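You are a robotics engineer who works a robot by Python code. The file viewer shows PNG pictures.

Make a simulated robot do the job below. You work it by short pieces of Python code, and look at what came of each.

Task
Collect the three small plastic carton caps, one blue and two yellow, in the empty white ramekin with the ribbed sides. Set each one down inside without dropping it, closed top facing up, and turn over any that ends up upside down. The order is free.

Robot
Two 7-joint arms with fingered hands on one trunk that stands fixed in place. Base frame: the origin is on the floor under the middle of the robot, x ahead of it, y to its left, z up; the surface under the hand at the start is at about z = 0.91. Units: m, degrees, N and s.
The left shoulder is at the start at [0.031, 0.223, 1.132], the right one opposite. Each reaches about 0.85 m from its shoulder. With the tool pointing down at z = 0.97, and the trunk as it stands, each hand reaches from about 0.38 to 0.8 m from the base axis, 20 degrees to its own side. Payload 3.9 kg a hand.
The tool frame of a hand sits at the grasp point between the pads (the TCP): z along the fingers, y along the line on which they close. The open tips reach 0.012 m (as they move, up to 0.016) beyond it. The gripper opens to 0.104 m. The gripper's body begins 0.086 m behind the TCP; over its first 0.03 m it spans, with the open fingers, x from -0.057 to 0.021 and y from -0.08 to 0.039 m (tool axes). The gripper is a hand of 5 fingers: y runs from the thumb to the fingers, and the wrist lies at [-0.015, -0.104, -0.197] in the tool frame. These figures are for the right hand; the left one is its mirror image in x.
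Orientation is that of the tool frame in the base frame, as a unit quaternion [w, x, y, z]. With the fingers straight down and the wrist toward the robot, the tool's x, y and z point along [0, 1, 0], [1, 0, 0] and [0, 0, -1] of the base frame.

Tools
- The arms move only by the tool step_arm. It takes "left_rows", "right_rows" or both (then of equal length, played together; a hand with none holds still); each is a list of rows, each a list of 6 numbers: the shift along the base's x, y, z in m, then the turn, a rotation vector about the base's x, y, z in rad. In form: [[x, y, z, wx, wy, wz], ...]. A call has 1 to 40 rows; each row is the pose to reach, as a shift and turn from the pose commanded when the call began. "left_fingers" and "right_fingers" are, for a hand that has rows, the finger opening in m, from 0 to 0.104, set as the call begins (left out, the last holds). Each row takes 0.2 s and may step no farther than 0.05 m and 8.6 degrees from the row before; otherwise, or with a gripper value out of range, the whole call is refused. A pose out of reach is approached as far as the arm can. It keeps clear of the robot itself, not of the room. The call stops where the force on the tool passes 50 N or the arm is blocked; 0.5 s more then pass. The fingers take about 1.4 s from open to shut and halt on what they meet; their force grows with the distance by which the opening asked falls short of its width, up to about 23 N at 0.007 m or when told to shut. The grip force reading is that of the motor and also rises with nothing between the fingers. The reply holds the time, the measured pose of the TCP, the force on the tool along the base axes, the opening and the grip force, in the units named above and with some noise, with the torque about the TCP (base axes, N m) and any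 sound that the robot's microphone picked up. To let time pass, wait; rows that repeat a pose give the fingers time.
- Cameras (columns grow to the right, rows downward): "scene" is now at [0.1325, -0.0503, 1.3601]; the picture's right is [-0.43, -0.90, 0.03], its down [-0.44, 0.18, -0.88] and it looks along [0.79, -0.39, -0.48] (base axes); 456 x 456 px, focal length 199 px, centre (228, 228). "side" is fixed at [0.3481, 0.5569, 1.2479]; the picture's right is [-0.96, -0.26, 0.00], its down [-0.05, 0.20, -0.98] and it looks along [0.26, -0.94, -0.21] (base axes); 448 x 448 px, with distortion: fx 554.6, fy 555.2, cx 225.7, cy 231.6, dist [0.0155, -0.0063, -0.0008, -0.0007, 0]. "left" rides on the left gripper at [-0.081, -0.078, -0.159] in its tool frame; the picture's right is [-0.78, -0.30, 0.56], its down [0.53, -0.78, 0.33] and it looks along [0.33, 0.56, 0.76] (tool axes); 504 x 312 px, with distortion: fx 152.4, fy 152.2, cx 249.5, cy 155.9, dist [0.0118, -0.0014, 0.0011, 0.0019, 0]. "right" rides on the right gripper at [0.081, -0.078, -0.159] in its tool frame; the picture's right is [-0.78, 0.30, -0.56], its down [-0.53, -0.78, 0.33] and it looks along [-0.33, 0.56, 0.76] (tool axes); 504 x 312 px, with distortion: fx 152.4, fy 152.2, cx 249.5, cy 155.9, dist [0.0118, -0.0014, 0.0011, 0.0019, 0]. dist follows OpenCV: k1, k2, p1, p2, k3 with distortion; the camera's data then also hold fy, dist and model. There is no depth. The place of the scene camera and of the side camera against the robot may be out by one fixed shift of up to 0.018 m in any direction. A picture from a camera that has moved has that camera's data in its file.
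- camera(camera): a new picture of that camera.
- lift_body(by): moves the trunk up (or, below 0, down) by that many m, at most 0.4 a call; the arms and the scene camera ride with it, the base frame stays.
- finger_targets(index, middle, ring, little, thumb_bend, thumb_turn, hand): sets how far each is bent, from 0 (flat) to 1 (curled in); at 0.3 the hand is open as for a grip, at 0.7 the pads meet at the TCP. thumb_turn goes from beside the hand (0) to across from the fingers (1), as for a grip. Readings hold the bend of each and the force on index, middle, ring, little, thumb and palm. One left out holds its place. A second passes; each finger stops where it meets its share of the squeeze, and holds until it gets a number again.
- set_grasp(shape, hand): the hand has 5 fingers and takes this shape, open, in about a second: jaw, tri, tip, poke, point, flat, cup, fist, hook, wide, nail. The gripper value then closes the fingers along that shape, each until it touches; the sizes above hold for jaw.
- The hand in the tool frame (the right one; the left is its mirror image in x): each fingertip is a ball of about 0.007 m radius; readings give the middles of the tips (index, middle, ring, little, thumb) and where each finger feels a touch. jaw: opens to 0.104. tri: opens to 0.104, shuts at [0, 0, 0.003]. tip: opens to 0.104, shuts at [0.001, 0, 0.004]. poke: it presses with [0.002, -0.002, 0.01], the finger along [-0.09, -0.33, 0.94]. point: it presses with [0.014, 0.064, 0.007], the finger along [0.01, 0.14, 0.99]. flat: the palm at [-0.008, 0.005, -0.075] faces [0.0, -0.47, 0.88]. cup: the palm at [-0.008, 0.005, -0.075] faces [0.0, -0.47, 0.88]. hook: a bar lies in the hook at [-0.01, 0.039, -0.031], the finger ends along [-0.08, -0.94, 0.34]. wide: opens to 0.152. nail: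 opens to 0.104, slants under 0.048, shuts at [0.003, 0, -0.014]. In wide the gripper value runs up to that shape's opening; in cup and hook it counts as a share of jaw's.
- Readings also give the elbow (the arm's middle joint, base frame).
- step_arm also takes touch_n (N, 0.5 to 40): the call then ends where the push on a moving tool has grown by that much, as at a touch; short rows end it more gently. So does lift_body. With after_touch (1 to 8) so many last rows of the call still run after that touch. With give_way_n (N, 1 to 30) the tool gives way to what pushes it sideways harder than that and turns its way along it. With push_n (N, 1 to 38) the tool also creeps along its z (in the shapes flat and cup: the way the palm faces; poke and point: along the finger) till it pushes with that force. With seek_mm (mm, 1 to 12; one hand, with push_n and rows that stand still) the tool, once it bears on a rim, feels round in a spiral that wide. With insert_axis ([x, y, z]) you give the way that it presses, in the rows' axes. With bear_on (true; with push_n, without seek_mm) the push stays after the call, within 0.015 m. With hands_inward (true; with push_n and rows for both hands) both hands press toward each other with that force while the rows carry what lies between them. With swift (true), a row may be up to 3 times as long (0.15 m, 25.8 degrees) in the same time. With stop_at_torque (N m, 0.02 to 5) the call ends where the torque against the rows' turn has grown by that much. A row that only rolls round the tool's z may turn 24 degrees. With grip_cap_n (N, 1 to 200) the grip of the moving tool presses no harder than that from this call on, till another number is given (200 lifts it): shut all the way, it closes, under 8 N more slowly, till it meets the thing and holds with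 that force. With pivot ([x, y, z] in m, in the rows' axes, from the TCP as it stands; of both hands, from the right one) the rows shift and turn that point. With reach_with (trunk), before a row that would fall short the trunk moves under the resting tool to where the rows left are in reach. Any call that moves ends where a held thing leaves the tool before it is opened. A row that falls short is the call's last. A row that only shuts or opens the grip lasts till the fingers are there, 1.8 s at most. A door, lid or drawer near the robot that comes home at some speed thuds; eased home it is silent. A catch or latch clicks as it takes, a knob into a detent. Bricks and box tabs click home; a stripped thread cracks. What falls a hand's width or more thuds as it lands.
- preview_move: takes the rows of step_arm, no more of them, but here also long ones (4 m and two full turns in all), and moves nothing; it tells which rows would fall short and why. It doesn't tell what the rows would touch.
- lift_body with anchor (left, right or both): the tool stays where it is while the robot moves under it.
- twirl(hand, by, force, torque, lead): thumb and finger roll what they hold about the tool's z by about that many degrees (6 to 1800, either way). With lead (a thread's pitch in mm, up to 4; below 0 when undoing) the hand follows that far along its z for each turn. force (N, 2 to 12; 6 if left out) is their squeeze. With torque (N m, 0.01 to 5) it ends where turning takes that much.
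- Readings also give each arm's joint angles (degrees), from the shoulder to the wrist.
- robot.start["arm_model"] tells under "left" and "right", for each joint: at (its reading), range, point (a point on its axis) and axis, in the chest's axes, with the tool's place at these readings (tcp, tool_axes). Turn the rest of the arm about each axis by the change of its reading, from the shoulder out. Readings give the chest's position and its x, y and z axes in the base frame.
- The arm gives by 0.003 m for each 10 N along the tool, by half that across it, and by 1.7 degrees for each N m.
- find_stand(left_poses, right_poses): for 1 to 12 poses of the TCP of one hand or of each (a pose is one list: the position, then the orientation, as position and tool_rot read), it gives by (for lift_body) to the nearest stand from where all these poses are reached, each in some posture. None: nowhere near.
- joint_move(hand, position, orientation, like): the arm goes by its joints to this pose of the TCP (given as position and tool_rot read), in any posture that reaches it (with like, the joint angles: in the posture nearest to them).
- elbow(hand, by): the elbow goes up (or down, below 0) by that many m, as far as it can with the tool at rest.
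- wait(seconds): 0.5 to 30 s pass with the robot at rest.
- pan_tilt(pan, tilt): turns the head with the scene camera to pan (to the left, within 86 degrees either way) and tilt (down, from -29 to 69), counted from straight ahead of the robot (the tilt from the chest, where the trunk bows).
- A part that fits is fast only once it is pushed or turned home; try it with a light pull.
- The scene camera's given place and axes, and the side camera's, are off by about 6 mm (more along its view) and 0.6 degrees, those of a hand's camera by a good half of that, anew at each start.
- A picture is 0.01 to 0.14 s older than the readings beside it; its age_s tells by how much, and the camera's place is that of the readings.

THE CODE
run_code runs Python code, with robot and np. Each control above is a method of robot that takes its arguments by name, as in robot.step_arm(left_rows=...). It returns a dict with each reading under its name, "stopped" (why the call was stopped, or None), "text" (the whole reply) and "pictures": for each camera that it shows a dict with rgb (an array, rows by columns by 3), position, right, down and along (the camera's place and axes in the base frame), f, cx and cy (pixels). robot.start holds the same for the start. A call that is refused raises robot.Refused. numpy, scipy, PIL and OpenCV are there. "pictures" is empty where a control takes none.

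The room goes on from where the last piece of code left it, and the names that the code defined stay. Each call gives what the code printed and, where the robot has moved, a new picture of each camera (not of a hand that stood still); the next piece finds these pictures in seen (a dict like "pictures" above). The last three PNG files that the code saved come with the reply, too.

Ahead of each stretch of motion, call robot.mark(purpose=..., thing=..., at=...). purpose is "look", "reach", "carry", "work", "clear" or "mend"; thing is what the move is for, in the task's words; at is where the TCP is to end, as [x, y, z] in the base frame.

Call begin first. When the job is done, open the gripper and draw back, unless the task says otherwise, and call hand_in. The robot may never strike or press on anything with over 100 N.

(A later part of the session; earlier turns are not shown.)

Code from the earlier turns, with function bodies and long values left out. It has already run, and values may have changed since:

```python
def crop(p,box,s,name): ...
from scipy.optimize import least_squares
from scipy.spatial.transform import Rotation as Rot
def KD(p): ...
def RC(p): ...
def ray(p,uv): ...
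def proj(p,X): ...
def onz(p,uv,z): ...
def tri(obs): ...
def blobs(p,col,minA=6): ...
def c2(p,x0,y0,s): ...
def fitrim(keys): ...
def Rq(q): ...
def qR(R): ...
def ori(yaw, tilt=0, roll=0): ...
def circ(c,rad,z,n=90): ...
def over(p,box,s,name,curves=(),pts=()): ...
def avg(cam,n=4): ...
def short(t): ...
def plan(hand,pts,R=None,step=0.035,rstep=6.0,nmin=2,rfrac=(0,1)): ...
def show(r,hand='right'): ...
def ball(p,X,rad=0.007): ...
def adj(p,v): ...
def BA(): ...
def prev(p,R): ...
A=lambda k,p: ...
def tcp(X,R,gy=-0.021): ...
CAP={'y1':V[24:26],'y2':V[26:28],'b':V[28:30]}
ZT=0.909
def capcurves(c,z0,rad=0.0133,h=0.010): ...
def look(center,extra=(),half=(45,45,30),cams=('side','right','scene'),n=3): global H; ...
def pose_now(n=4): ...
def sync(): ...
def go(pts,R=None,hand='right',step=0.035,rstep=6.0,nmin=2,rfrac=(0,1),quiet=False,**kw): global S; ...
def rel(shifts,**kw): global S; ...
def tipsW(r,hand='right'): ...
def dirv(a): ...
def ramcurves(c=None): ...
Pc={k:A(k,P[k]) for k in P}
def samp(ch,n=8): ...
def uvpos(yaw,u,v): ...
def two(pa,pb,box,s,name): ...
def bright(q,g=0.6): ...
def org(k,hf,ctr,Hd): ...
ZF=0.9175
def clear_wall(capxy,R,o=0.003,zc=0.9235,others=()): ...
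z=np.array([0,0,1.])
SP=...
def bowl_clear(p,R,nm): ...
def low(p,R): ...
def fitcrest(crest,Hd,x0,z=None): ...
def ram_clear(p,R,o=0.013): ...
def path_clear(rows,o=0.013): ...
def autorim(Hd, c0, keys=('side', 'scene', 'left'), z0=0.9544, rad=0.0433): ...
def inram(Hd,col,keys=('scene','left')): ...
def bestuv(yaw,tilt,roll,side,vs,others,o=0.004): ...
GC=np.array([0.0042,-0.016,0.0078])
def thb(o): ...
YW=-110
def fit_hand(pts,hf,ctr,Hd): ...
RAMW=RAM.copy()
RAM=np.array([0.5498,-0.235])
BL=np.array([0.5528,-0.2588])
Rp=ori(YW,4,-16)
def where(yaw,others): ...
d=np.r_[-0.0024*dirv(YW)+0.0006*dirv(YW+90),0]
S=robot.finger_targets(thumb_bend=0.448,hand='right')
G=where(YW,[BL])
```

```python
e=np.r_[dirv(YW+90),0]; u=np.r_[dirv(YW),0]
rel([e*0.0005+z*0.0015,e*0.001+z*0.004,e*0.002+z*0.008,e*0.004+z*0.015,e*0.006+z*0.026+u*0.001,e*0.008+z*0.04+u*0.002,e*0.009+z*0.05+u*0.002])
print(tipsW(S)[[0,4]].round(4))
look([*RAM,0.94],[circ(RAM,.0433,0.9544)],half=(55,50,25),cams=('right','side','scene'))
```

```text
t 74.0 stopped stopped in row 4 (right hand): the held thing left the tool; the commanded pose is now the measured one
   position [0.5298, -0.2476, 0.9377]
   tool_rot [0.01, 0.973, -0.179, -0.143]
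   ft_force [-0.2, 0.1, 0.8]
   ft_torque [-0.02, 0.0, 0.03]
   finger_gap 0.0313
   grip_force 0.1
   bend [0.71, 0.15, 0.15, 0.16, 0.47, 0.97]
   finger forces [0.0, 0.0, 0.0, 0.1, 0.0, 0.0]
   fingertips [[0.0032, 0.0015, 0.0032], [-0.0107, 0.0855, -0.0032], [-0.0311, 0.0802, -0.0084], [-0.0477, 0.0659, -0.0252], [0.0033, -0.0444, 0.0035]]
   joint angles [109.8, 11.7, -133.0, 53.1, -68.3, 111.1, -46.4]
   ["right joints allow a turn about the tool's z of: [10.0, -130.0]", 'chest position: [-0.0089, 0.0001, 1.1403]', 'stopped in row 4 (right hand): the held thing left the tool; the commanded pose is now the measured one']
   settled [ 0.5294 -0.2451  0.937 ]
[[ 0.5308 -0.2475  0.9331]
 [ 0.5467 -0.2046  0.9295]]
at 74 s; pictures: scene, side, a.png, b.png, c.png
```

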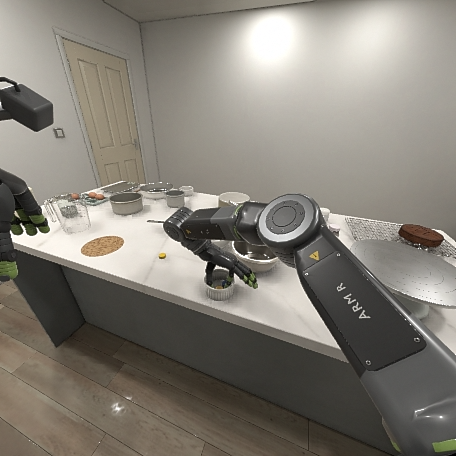

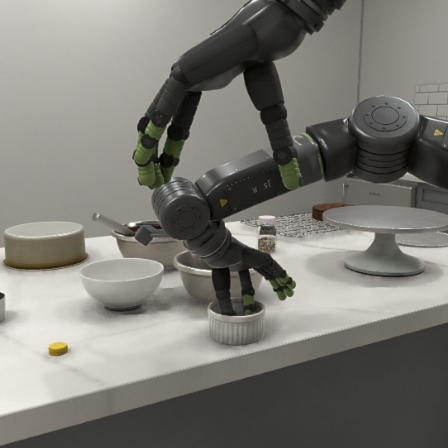

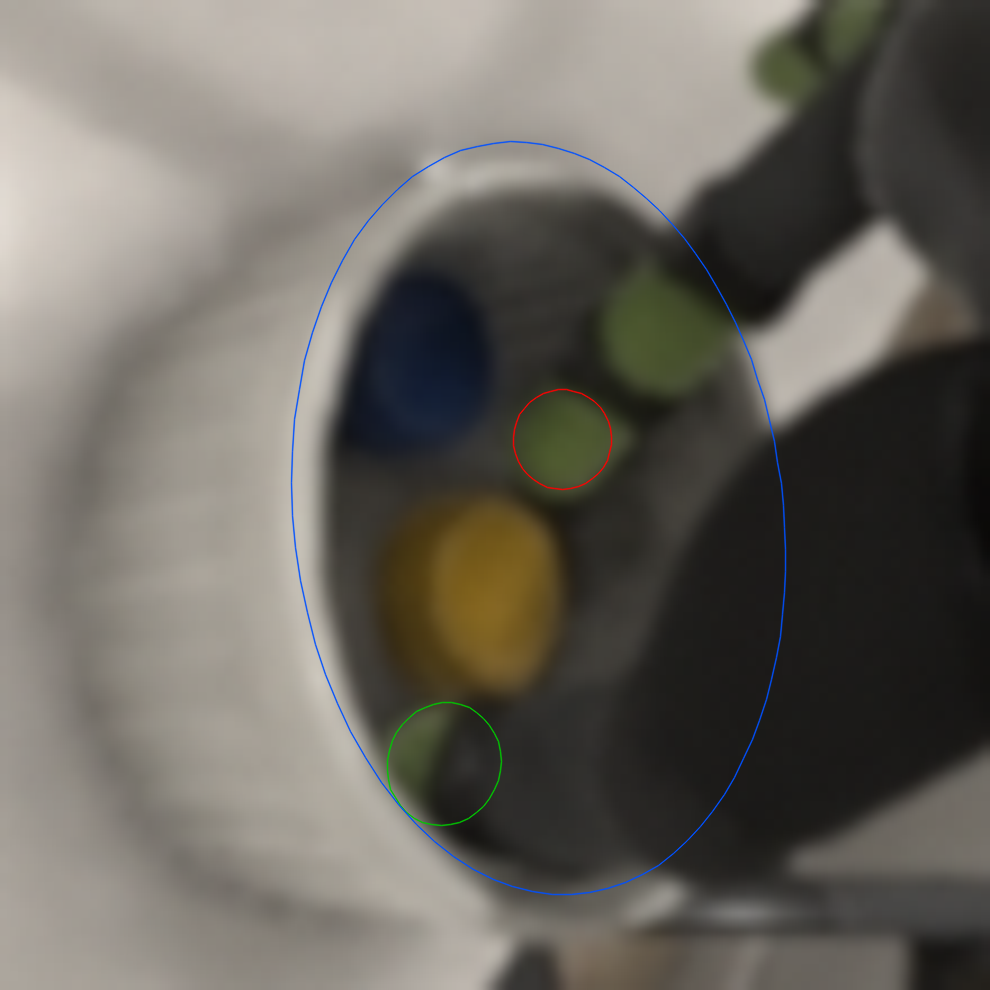

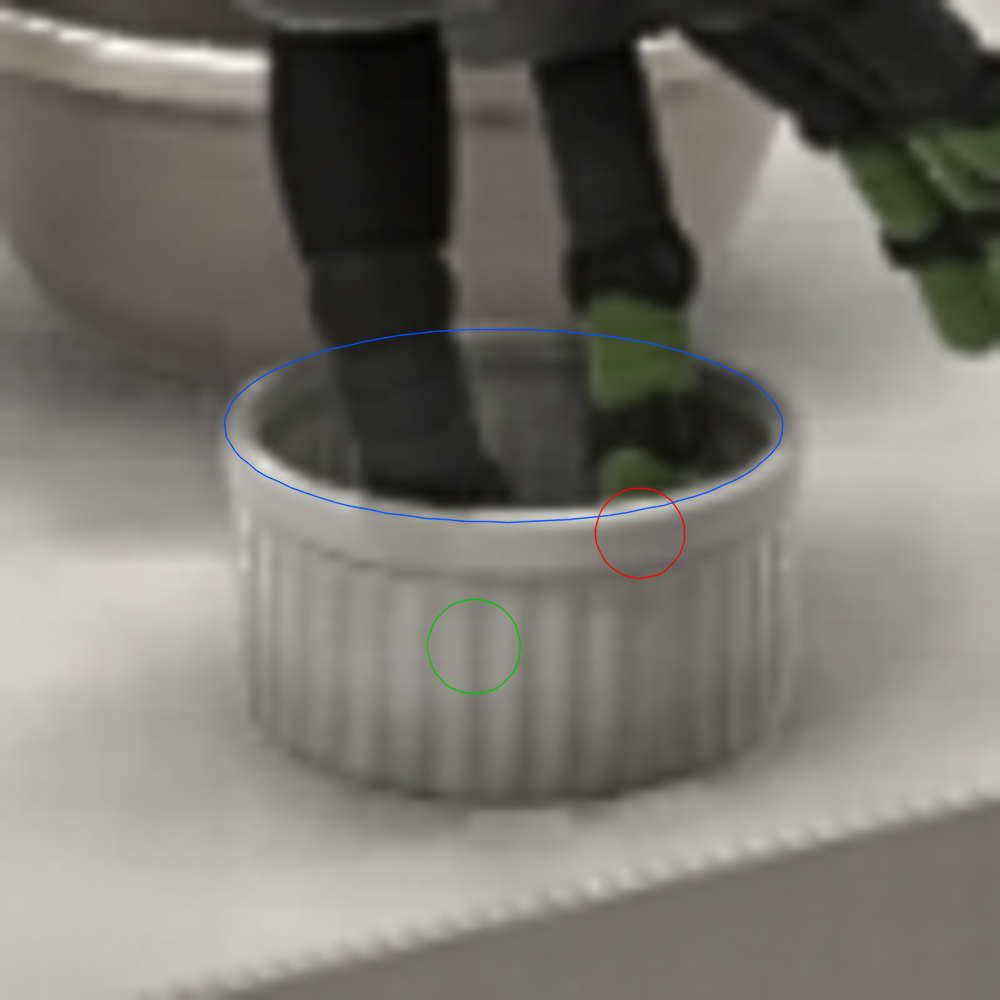

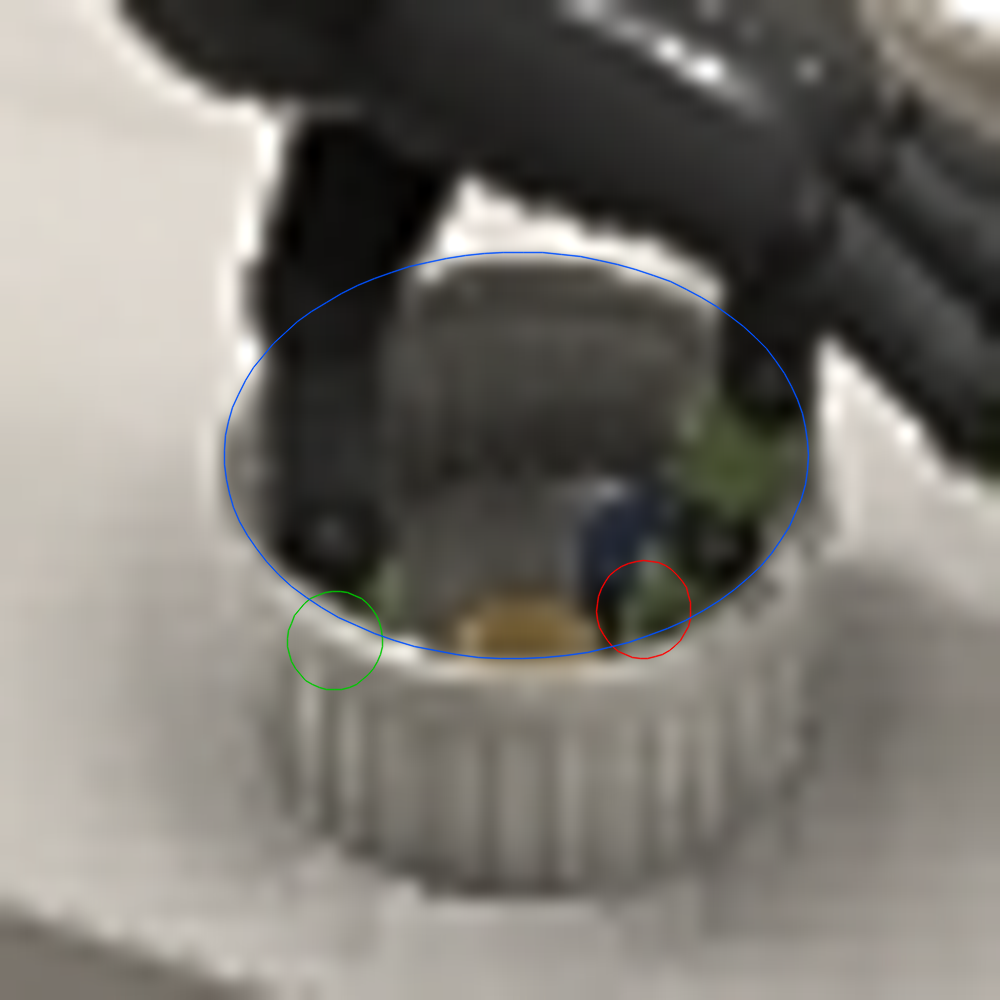

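```python
rel([e*0.001+z*0.004+u*0.001,e*0.003+z*0.012+u*0.002,e*0.005+z*0.025+u*0.003,e*0.007+z*0.04+u*0.004,e*0.008+z*0.052+u*0.004])
print(tipsW(S)[[0,4]].round(4))
look([*RAM,0.94],[circ(RAM,.0433,0.9544)],half=(55,55,25),cams=('right','left','scene'))
H['side']=avg('side'); H6=dict(H)
RAM=autorim(H6,RAMW); print('ramekin',RAM)
inram(H6,'b',('scene','left','right')); inram(H6,'y',('scene','left','right'))
```

```text
t 75.6 stopped None
   position [0.5358, -0.2542, 0.989]
   tool_rot [0.01, 0.973, -0.179, -0.143]
   ft_force [-1.2, -0.9, 0.7]
   ft_torque [0.01, -0.02, 0.02]
   finger_gap 0.0313
   grip_force 0.0
   bend [0.71, 0.15, 0.15, 0.16, 0.47, 0.97]
   finger forces [0.1, 0.0, 0.0, 0.0, 0.1, 0.0]
   fingertips [[0.0032, 0.0015, 0.0032], [-0.0107, 0.0855, -0.0032], [-0.0311, 0.0802, -0.0084], [-0.0477, 0.0659, -0.0252], [0.0031, -0.0438, 0.0028]]
   joint angles [115.0, 11.0, -134.8, 50.5, -66.5, 114.9, -51.1]
   ["right joints allow a turn about the tool's z of: [0.0, -130.0]", 'chest position: [-0.0074, 0.0008, 1.1385]']
   settled [ 0.5359 -0.2509  0.9875]
[[ 0.5374 -0.2533  0.9836]
 [ 0.5531 -0.2109  0.9809]]
ramekin [ 0.5483 -0.2361]
  b scene [ 0.5497 -0.2599] r 0.0239 dir -87.0 37
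  b left [ 0.5498 -0.2611] r 0.025 dir -87.0 184
  b right [ 0.5522 -0.255 ] r 0.0193 dir -78.0 215
  y left [ 0.5368 -0.2325] r 0.0121 dir 162.0 137
  y right [ 0.5384 -0.2249] r 0.0149 dir 131.0 269
at 76 s; pictures: scene, right, side, a.png, b.png, c.png
```

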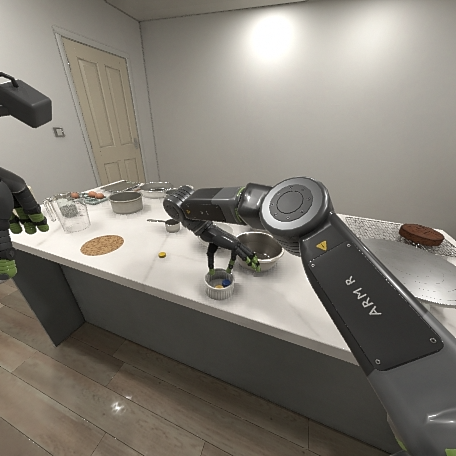

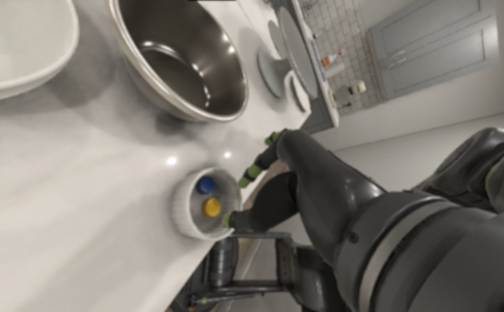

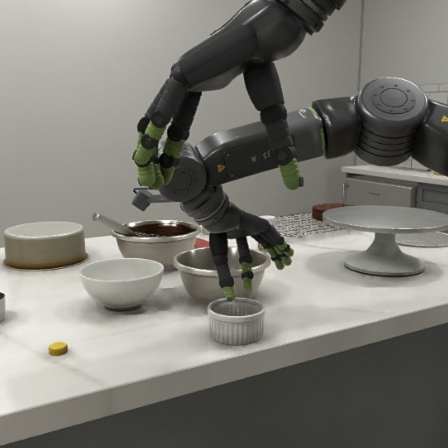

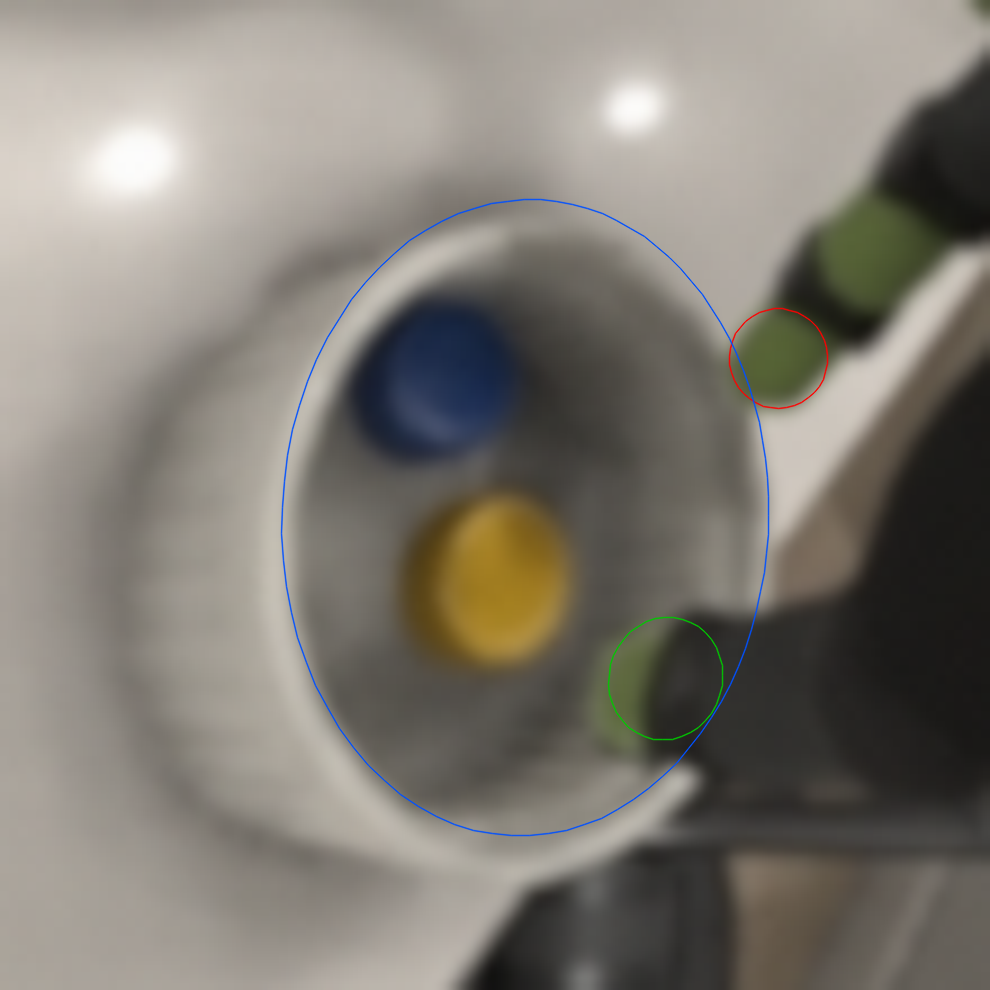

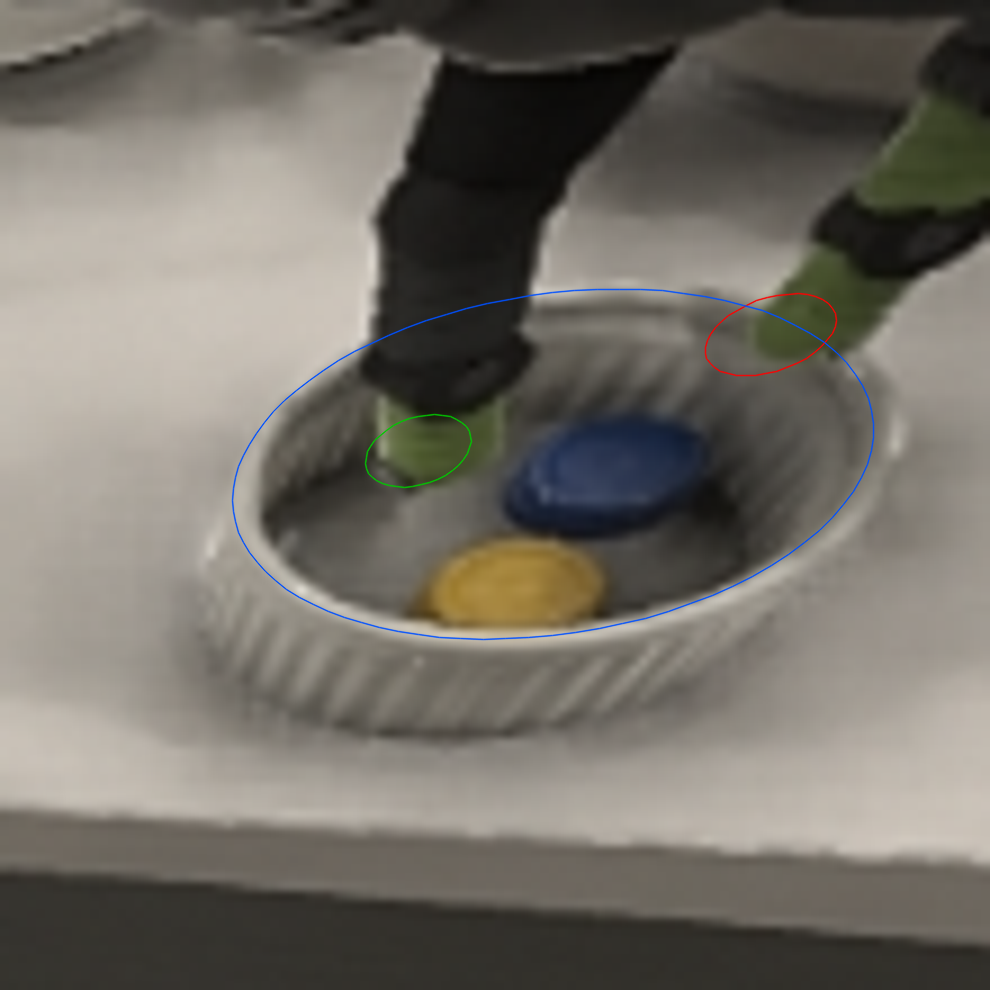

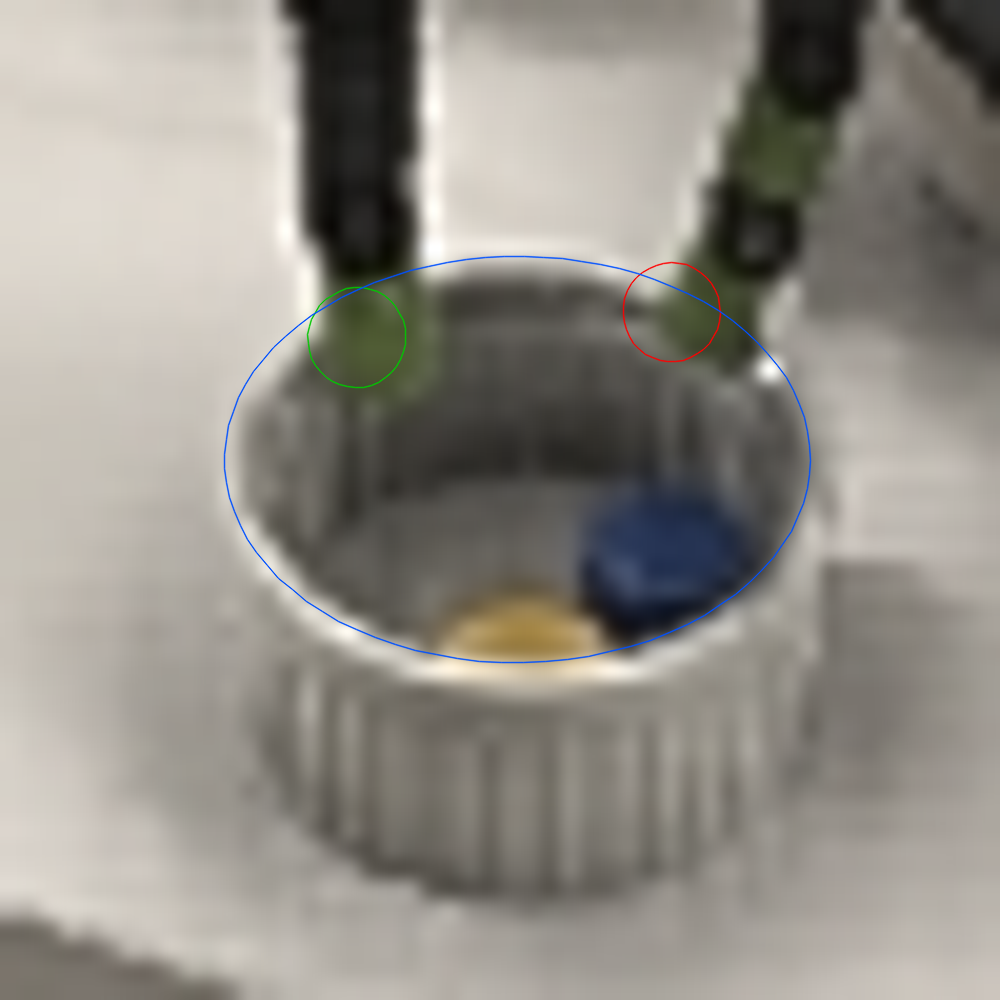

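```python
ctr=[0.5498,-0.235,0.94]
uvs=c2([(520,228),(440,248),(360,305),(300,410),(277,540),(290,670),(340,780),(420,850),(510,865),(600,842),(690,780),(765,560),(745,400),(690,290),(610,232)],*org('right',55,ctr,H6))
q=A('right',H6['right'])
s=least_squares(lambda v:[np.min(np.linalg.norm(proj(q,circ(v[:2],0.0433,v[2],2880))-uv,axis=1)) for uv in uvs],[.551,-.233,.9544],x_scale=0.003,diff_step=3e-4); print(s.x.round(4),np.std(s.fun))
dz=s.x[2]-0.9544
tops=c2([(455,372),(502,577)],*org('right',55,ctr,H6))
rel_=[onz(q,uv,ZF+0.010+dz)[:2]-s.x[:2] for uv in tops]
for d in rel_: print(d.round(4),np.linalg.norm(d).round(4),np.degrees(np.arctan2(d[1],d[0])).round())
for col in 'by':
    d=onz(q,blobs(H6['right'],col,100)[0][0],0.9228+dz)[:2]-s.x[:2]; print(col,d.round(4),np.linalg.norm(d).round(4),np.degrees(np.arctan2(d[1],d[0])).round())
over(q,(165,160,255,250),11,'a.png',[circ(s.x[:2],.0433,s.x[2])]+[circ(s.x[:2]+d,.013,ZF+dz+h) for d in rel_ for h in (0,.01)])
BL=RAM+rel_[0]; Y2=RAM+rel_[1]
GC=np.array([0.002,-0.017,0.0078])
for yaw in (-55,-62,-69,-76):
    print(yaw,bestuv(yaw,4,24,1,(0.015,0.017),[BL,Y2],o=0.0))
sync()
for yaw in (-62,-69,-76):
    Rr=ori(yaw,4,24); pp=np.r_[uvpos(yaw,0.002,0.016),0.9235]-Rr.apply(GC); print(yaw,short(prev(pp,Rr)),short(prev(pp+[0,0,.06],Rr)))
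for roll in (22,25,28):
    for yaw in (-65,-55,-45,-35):
        Rr=ori(yaw,0,roll); pp=tcp([*CAP['y1'],0.9178],Rr,-0.0225)
        print('pick',yaw,roll,bowl_clear(pp,Rr,'white'),low(pp,Rr),short(prev(pp,Rr))[:60],'|',short(prev(pp+[0.005,0,0.03],Rr))[:60])
```

```text
[ 0.5503 -0.2313  0.955 ] 0.2298814059078576
[ 0.0025 -0.0243] 0.0244 -84.0
[-0.0109  0.0058] 0.0124 152.0
b [ 0.0023 -0.0236] 0.0237 -85.0
y [-0.0114  0.0064] 0.0131 151.0
-55 [{'v': 0.015, 'u': 0.0015, 'dir': 29, 'cl': [2.1, 2.4, 6.4, 17.0, 26.6, -0.8], 'gaps': [7.4, -1.9]}, {'v': 0.017, 'u': 0.0015, 'dir': 30, 'cl': [1.6, 1.9, 8.2, 18.1, 27.7, 0.9], 'gaps': [9.0, -0.2]}]
-62 [{'v': 0.015, 'u': 0.0015, 'dir': 22, 'cl': [2.1, 2.4, 4.1, 17.1, 26.3, 0.6], 'gaps': [6.1, -1.2]}, {'v': 0.017, 'u': 0.0015, 'dir': 23, 'cl': [1.6, 1.9, 5.8, 18.3, 27.4, 2.3], 'gaps': [7.7, 0.6]}]
-69 [{'v': 0.015, 'u': 0.0015, 'dir': 15, 'cl': [2.1, 2.4, 1.8, 17.1, 25.9, 2.0], 'gaps': [4.7, -0.5]}, {'v': 0.017, 'u': 0.0015, 'dir': 16, 'cl': [1.6, 1.9, 3.5, 18.4, 26.8, 3.7], 'gaps': [6.2, 1.3]}]
-76 [{'v': 0.015, 'u': 0.0015, 'dir': 8, 'cl': [2.1, 2.4, -0.5, 17.0, 25.2, 3.4], 'gaps': [3.2, 0.1]}, {'v': 0.017, 'u': 0.0015, 'dir': 9, 'cl': [1.6, 1.9, 1.1, 18.3, 26.0, 5.1], 'gaps': [4.5, 1.9]}]
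-62 ok ok
-69 ok ok
-76 ok ok
pick -65 22 31.9 -2.0  the arm is stretched; short by 0.071 m and 15.0 degrees; th |  the arm is stretched; short by 0.085 m and 18.0 degrees; th
pick -55 22 29.9 -2.0  joint 4 at its end (1 is at the shoulder); short by 0.04 m  |  the arm is stretched; short by 0.051 m and 11.0 degrees; th
pick -45 22 29.5 -2.0  the arm is stretched; short by 0.026 m and 6.0 degrees; the |  joint 4 at its end (1 is at the shoulder); short by 0.037 m
pick -35 22 34.1 -2.0  the arm is stretched; short by 0.019 m and 5.0 degrees; the |  the arm is stretched; short by 0.029 m and 8.0 degrees; the
pick -65 25 32.1 -3.8  the arm is stretched; short by 0.042 m and 9.0 degrees; the |  the arm is stretched; short by 0.057 m and 12.0 degrees; th
pick -55 25 30.1 -3.8  the arm is stretched; short by 0.02 m and 4.0 degrees; the  |  the arm is stretched; short by 0.032 m and 7.0 degrees; the
pick -45 25 29.2 -3.8  the arm is stretched; short by 0.008 m and 2.0 degrees; the |  the arm is stretched; short by 0.017 m and 4.0 degrees; the
pick -35 25 33.2 -3.8  the arm is stretched; short by 0.006 m and 2.0 degrees; the |  the arm is stretched; short by 0.014 m and 4.0 degrees; the
pick -65 28 32.6 -5.5  the arm is stretched; short by 0.018 m and 4.0 degrees; the |  joint 4 at its end (1 is at the shoulder); short by 0.028 m
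pick -55 28 30.8 -5.5 ok |  the arm is stretched; short by 0.007 m and 2.0 degrees; the
pick -45 28 29.5 -5.5 ok | ok
pick -35 28 32.6 -5.5 ok | ok
at 76 s; pictures: scene, side, a.png
```

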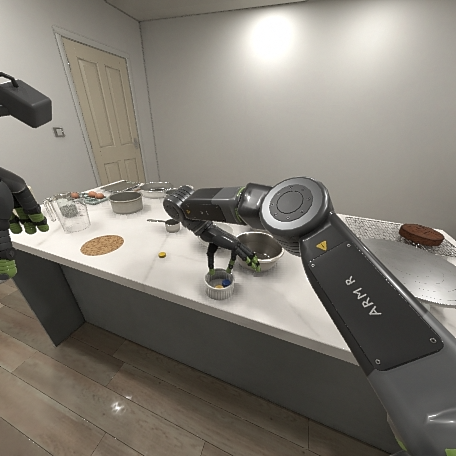

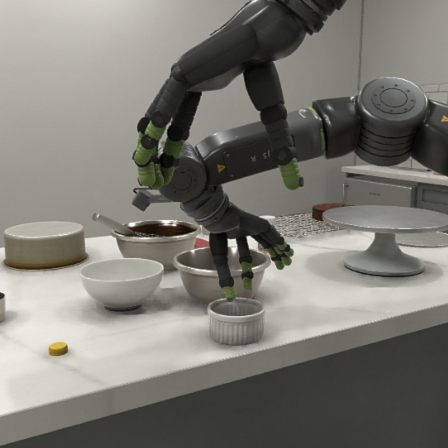

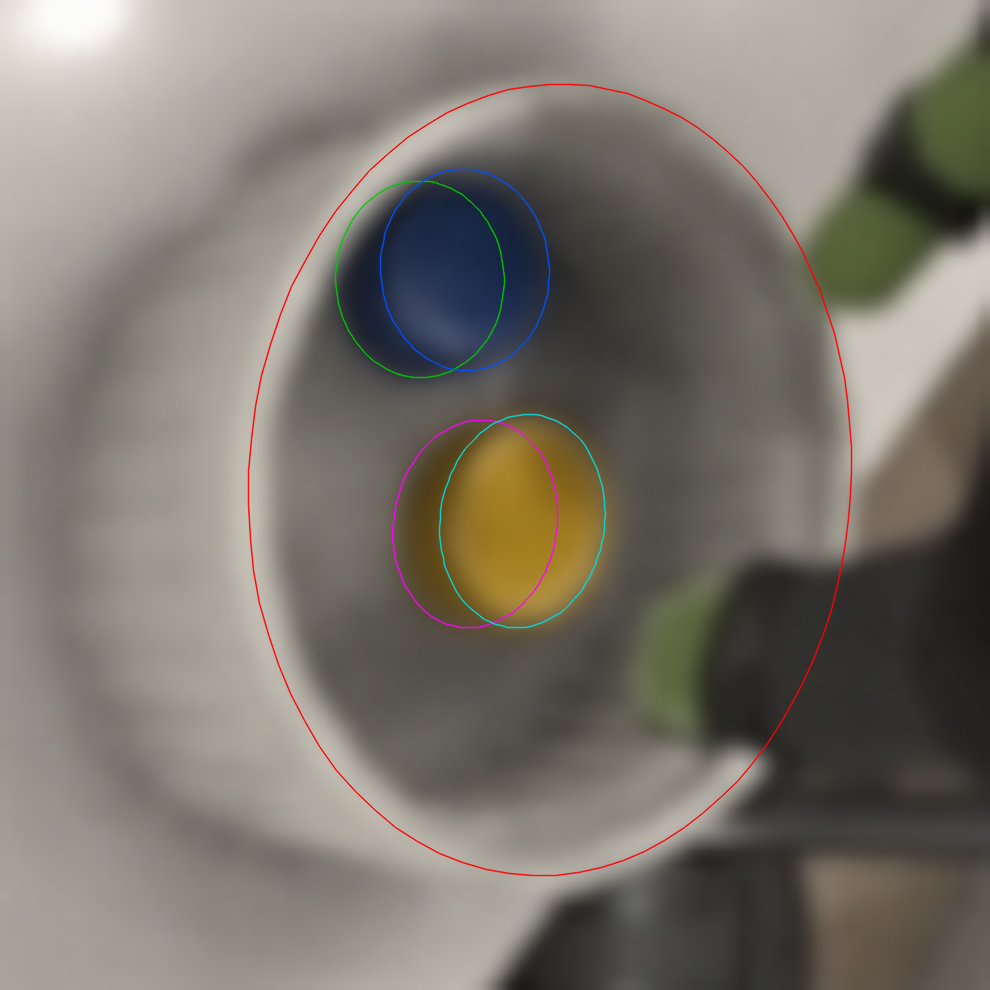

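```python
print('measuring cup',onz(Pc['scene'],(171.5,220.7),0.945).round(3),onz(Pc['left'],(310,39),0.945).round(3),'handle end',onz(Pc['scene'],(147,219),0.945).round(3))
RL=23
Rk=ori(-30,0,RL); pk=tcp([*CAP['y1'],0.9178],Rk,-0.0225)
Rp=ori(-72,4,RL); pp=np.r_[uvpos(-72,0.0015,0.019),0.9235]-Rp.apply(GC)
print(pk.round(3),pp.round(3))
for poses in ([list(pk)+qR(Rk)],[list(pp)+qR(Rp)],[list(pk)+qR(Rk),list(pp)+qR(Rp)]): print(robot.find_stand(right_poses=poses)['text'])
for ex in (0,0.02,0.04): print(ex,prev(pk+[ex,0,0.02],Rk).split('\n')[0])
```

```text
measuring cup [ 0.979 -0.187  0.945] [ 0.974 -0.19   0.945] handle end [ 1.037 -0.087  0.945]
[ 0.802 -0.12   0.92 ] [ 0.567 -0.249  0.931]
by: -0.2
by: 0.0
by: -0.2
0 right hand would fall short: row 1 (row 1: the arm is stretched; short by 0.014 m and 4.0 degrees; the last pose is in reach with the trunk moved by -0.05 m; with reach_with the robot looks for a place from which the rows are in reach)
0.02 right hand would fall short: row 1 (row 1: the arm is stretched; short by 0.057 m and 16.0 degrees; the last pose is in reach with the trunk moved by -0.1 m; with reach_with the robot looks for a place from which the rows are in reach)
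0.04 right hand would fall short: row 1 (row 1: the arm is stretched; short by 0.103 m and 27.0 degrees; the last pose is in reach with the trunk moved by -0.2 m; with reach_with the robot looks for a place from which the rows are in reach)
at 76 s; pictures: scene, side
```

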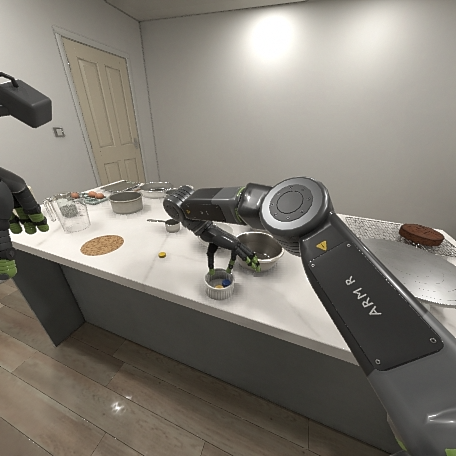

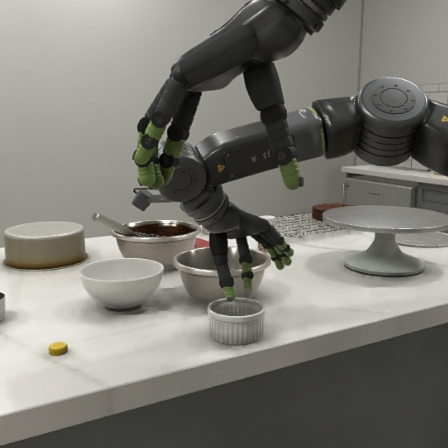

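```python
SP0=SP
SP=[[((-0.009,0.030,-0.073),0.009),((-0.010,0.070,-0.053),0.009),((-0.0105,0.092,-0.033),0.008),((-0.0107,0.105,-0.018),0.007)],
    [((-0.026,0.026,-0.075),0.009),((-0.029,0.065,-0.057),0.009),((-0.032,0.087,-0.038),0.008),((-0.034,0.099,-0.023),0.007)],
    [((-0.043,0.018,-0.080),0.009),((-0.047,0.052,-0.066),0.009),((-0.051,0.070,-0.050),0.008),((-0.053,0.081,-0.038),0.007)]]
p,R=sync(); end=np.array([0.765,-0.118,1.062])
pts=[p+[0.015,0.015,0.03],[0.65,-0.17,1.06],end]
rows,_,_=plan('right',pts,Rk,0.04,7.5,rfrac=(0.05,0.95)); pcs=path_clear(rows); print([x[1:] for x in pcs])
pv=robot.preview_move(right_rows=rows)['text']; print(len(rows),pv)
print([bowl_clear(end+[0,0,-dz_],Rk,'white') for dz_ in (0.03,0.06,0.08,0.1,0.11)])
if min(min(x[1:3]) for x in pcs)>12 and min(x[3] for x in pcs)>8 and 'every row' in pv:
    robot.mark(purpose="reach",thing="yellow carton cap",at=list(pk.round(4)))
    S=robot.finger_targets(thumb_bend=0.37,middle=0.03,ring=0.03,little=0.03,hand='right')
    go(pts,Rk,step=0.04,rstep=7.5,rfrac=(0.05,0.95)); print(S['right_elbow'])
```

```text
[(154.8, 57.1, 21.1), (155.1, 61.4, 31.1), (154.5, 62.4, 43.5), (152.3, 62.8, 54.5), (149.0, 64.9, 65.3), (141.1, 69.0, 71.0), (121.7, 74.3, 80.2), (104.2, 80.6, 93.1), (91.0, 89.5, 107.9), (83.3, 97.1, 122.8), (80.8, 107.9, 138.2), (81.3, 122.9, 152.9), (81.3, 135.1, 164.4), (82.1, 149.6, 173.5), (84.9, 164.8, 181.9), (89.8, 179.1, 189.3), (92.8, 188.5, 197.1), (94.0, 194.4, 203.3)]
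18 every row is in reach
right fingertips at the last pose, as now bent (base frame): [[0.769, -0.119, 1.062], [0.834, -0.173, 1.063], [0.819, -0.188, 1.061], [0.796, -0.201, 1.069], [0.729, -0.096, 1.062]]
[np.float64(65.9), np.float64(40.1), np.float64(26.9), np.float64(22.3), np.float64(22.1)]
18 rows; aim [ 0.765 -0.118  1.062]
t 81.2 stopped None
   position [0.7655, -0.1214, 1.0631]
   tool_rot [-0.1, 0.848, 0.491, 0.173]
   ft_force [0.1, -0.9, -1.3]
   ft_torque [-0.03, 0.01, -0.03]
   finger_gap 0.0418
   grip_force 0.0
   bend [0.71, 0.08, 0.03, 0.37, 0.37, 0.97]
   finger forces [0.1, 0.0, 0.1, 0.0, 0.0, 0.0]
   fingertips [[0.0032, 0.0015, 0.0032], [-0.0106, 0.0952, -0.0109], [-0.0325, 0.0938, -0.0198], [-0.0442, 0.0512, -0.0167], [0.0007, -0.0551, 0.0015]]
   joint angles [108.9, 9.4, -107.9, 36.1, -91.2, 55.8, -111.0]
   ["right joints allow a turn about the tool's z of: [10.0, -40.0]", 'chest position: [-0.0083, 0.0002, 1.1411]']
   settled [ 0.7653 -0.1192  1.0633]
[0.3469, -0.2584, 1.2165]
at 81 s; pictures: scene, right, side
```

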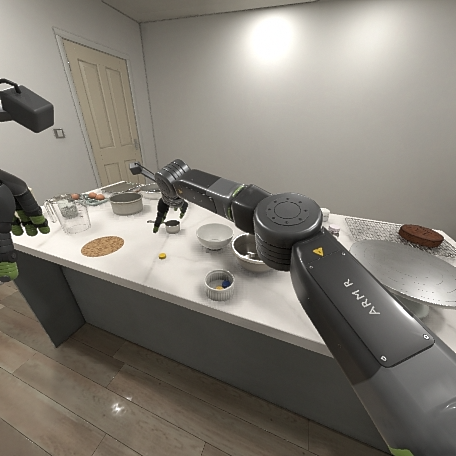

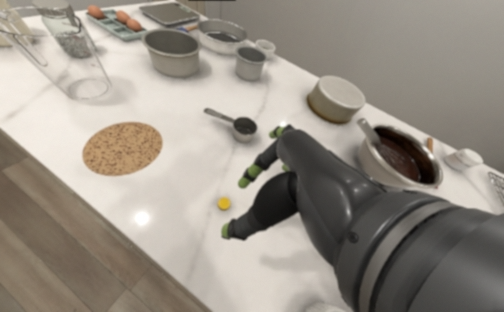

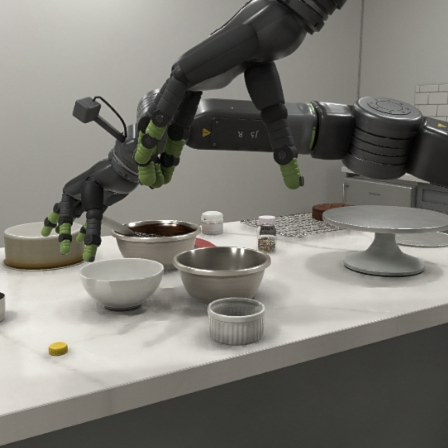

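```python
S=robot.lift_body(by=-0.10,anchor='left'); show(S); print(S['right_elbow'],S['left_position'],S['left_elbow'],S['chest position'])
sync()
for dz_ in (0,0.02): print(prev(pk+[0.003,0,dz_],Rk).split('\n')[0])
print(prev(pp,Rp).split('\n')[0]); print(prev(pp+[0,0,0.06],Rp).split('\n')[0])
look([*CAP['y1'],0.935],capcurves(CAP['y1'],ZT),half=(55,55),cams=('side','right'))
```

```text
t 83.5 stopped None
   position [0.7654, -0.1215, 0.9641]
   tool_rot [-0.099, 0.849, 0.49, 0.172]
   ft_force [-0.2, -0.3, -0.1]
   ft_torque [0.01, 0.03, -0.01]
   finger_gap 0.0441
   grip_force 0.0
   bend [0.71, 0.08, 0.03, 0.13, 0.18, 0.98]
   finger forces [0.1, 0.1, 0.0, 0.0, 0.1, 0.1]
   fingertips [[0.0032, 0.0015, 0.0032], [-0.0106, 0.0952, -0.0109], [-0.0325, 0.0938, -0.0198], [-0.0498, 0.0678, -0.0271], [-0.0002, -0.0567, 0.0011]]
   joint angles [116.7, 18.8, -98.4, 55.5, -104.8, 62.9, -100.2]
   ['chest position: [0.0299, -0.0007, 1.0359]']
[0.3699, -0.3112, 1.1088] [0.4772, 0.0972, 1.1994] [0.2694, 0.3572, 1.2457] [0.0299, -0.0007, 1.0359]
every row is in reach
every row is in reach
every row is in reach
every row is in reach
at 83 s; pictures: scene, right, side, a.png, b.png
```

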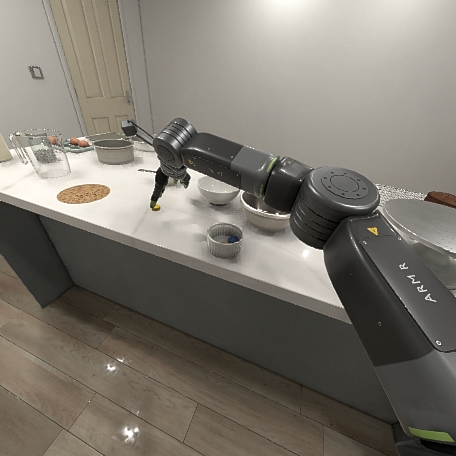

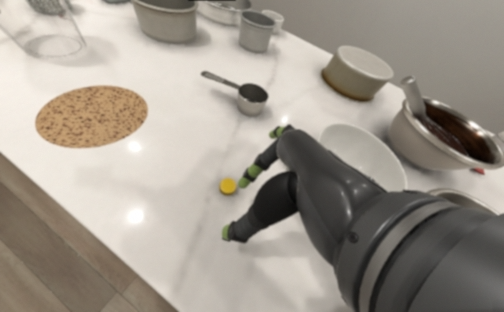

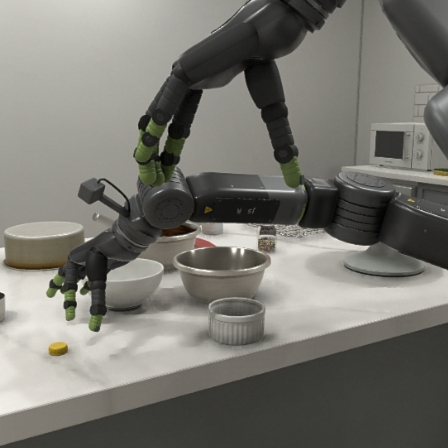

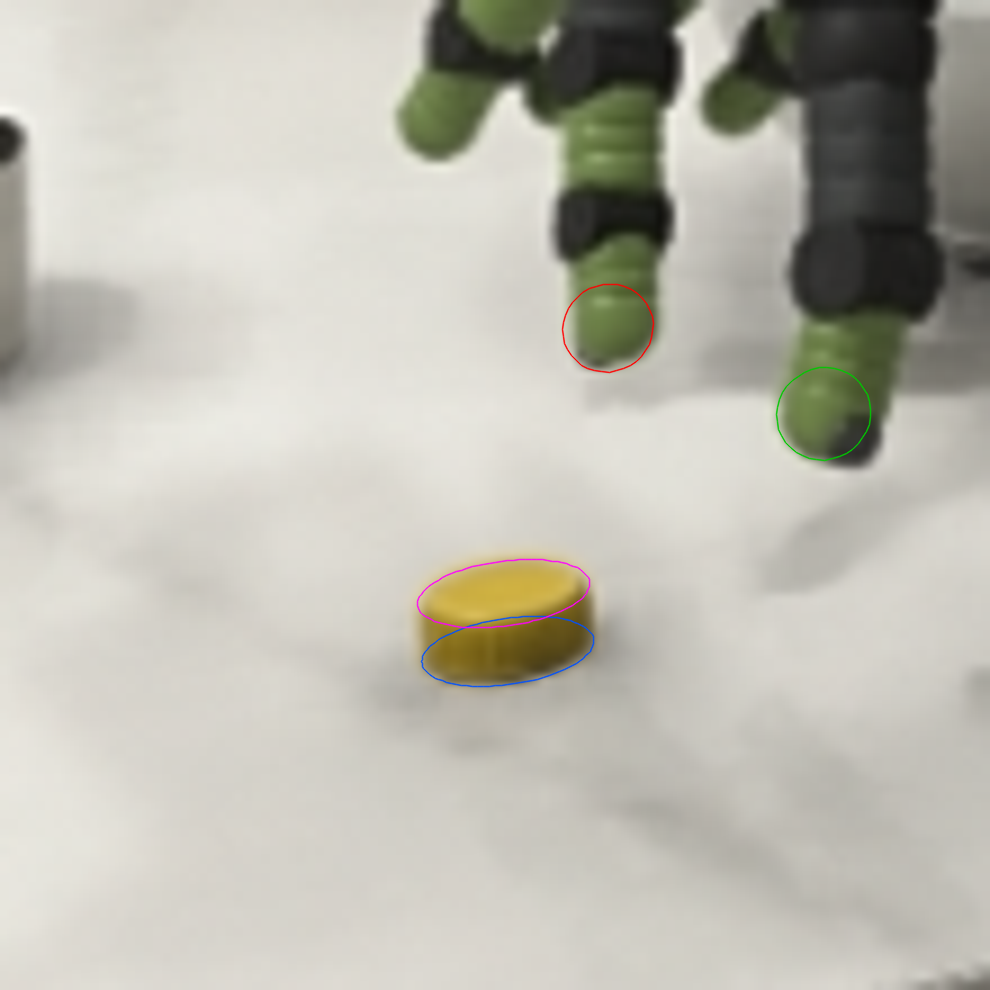

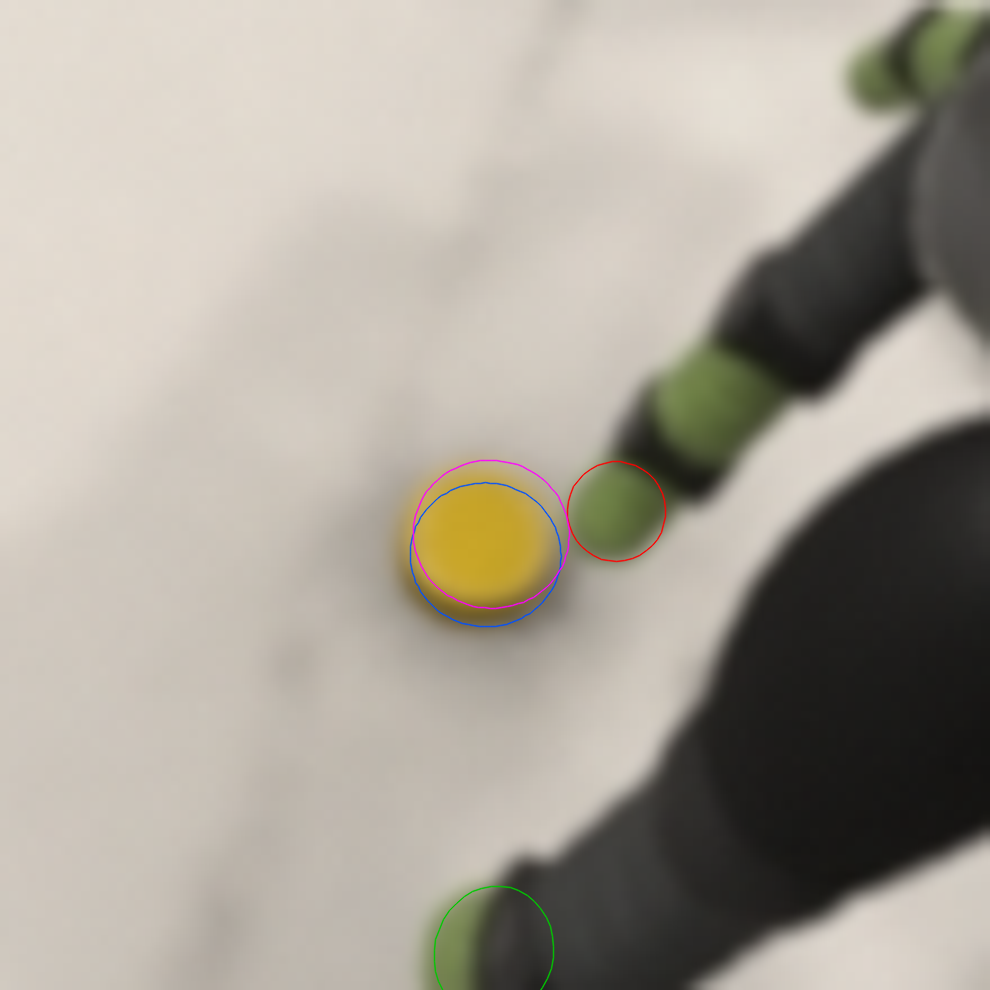

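```python
def tcp(X,R,gy=-0.021,gx=0.002): return np.array(X,float)-R.apply([gx,gy,0.003])
p,R=sync(); end=tcp([*CAP['y1'],0.932],Rk,-0.0245)
print([bowl_clear(end+[0,0,-d_],Rk,'white') for d_ in (0,0.015)])
go([p+(end-p)*[0.7,0.7,0.45],end],Rk,step=0.014)
q=A('right',avg('right',2))
b=[b for b in blobs(q,'y',100) if abs(b[0][0]-230)<40 and abs(b[0][1]-200)<40]; print(b,[onz(q,x[0],0.9142).round(4) for x in b],CAP['y1'])
print(tipsW(S)[[0,4]].round(4))
look([*CAP['y1'],0.925],capcurves(CAP['y1'],ZT),half=(45,40),cams=('side','right'))
```

```text
[np.float64(29.9), np.float64(31.0)]
5 rows; aim [ 0.8028 -0.1213  0.934 ]
t 85.0 stopped None
   position [0.805, -0.1216, 0.9361]
   tool_rot [-0.101, 0.848, 0.491, 0.174]
   ft_force [0.5, 0.9, -0.1]
   ft_torque [0.0, -0.02, -0.02]
   finger_gap 0.0484
   grip_force 0.2
   bend [0.71, 0.08, 0.03, 0.13, 0.11, 0.98]
   finger forces [0.1, 0.0, 0.1, 0.0, 0.1, 0.0]
   fingertips [[0.0032, 0.0015, 0.0032], [-0.0106, 0.0952, -0.0109], [-0.0325, 0.0938, -0.0198], [-0.0498, 0.0678, -0.0271], [0.0004, -0.0607, 0.0003]]
   joint angles [111.8, 11.2, -97.1, 38.2, -102.7, 57.8, -109.7]
   ["right joints allow a turn about the tool's z of: [10.0, -40.0]", 'chest position: [0.03, -0.0005, 1.0359]']
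   settled [ 0.8028 -0.1205  0.9342]
[(array([233.72, 206.66]), array([224, 197,  20,  20, 315], dtype=int32))] [array([ 0.7823, -0.1037,  0.9142])] [ 0.78306719 -0.10644292]
[[ 0.8062 -0.1176  0.9326]
 [ 0.7505 -0.0898  0.9342]]
at 85 s; pictures: scene, right, side, a.png, b.png
```

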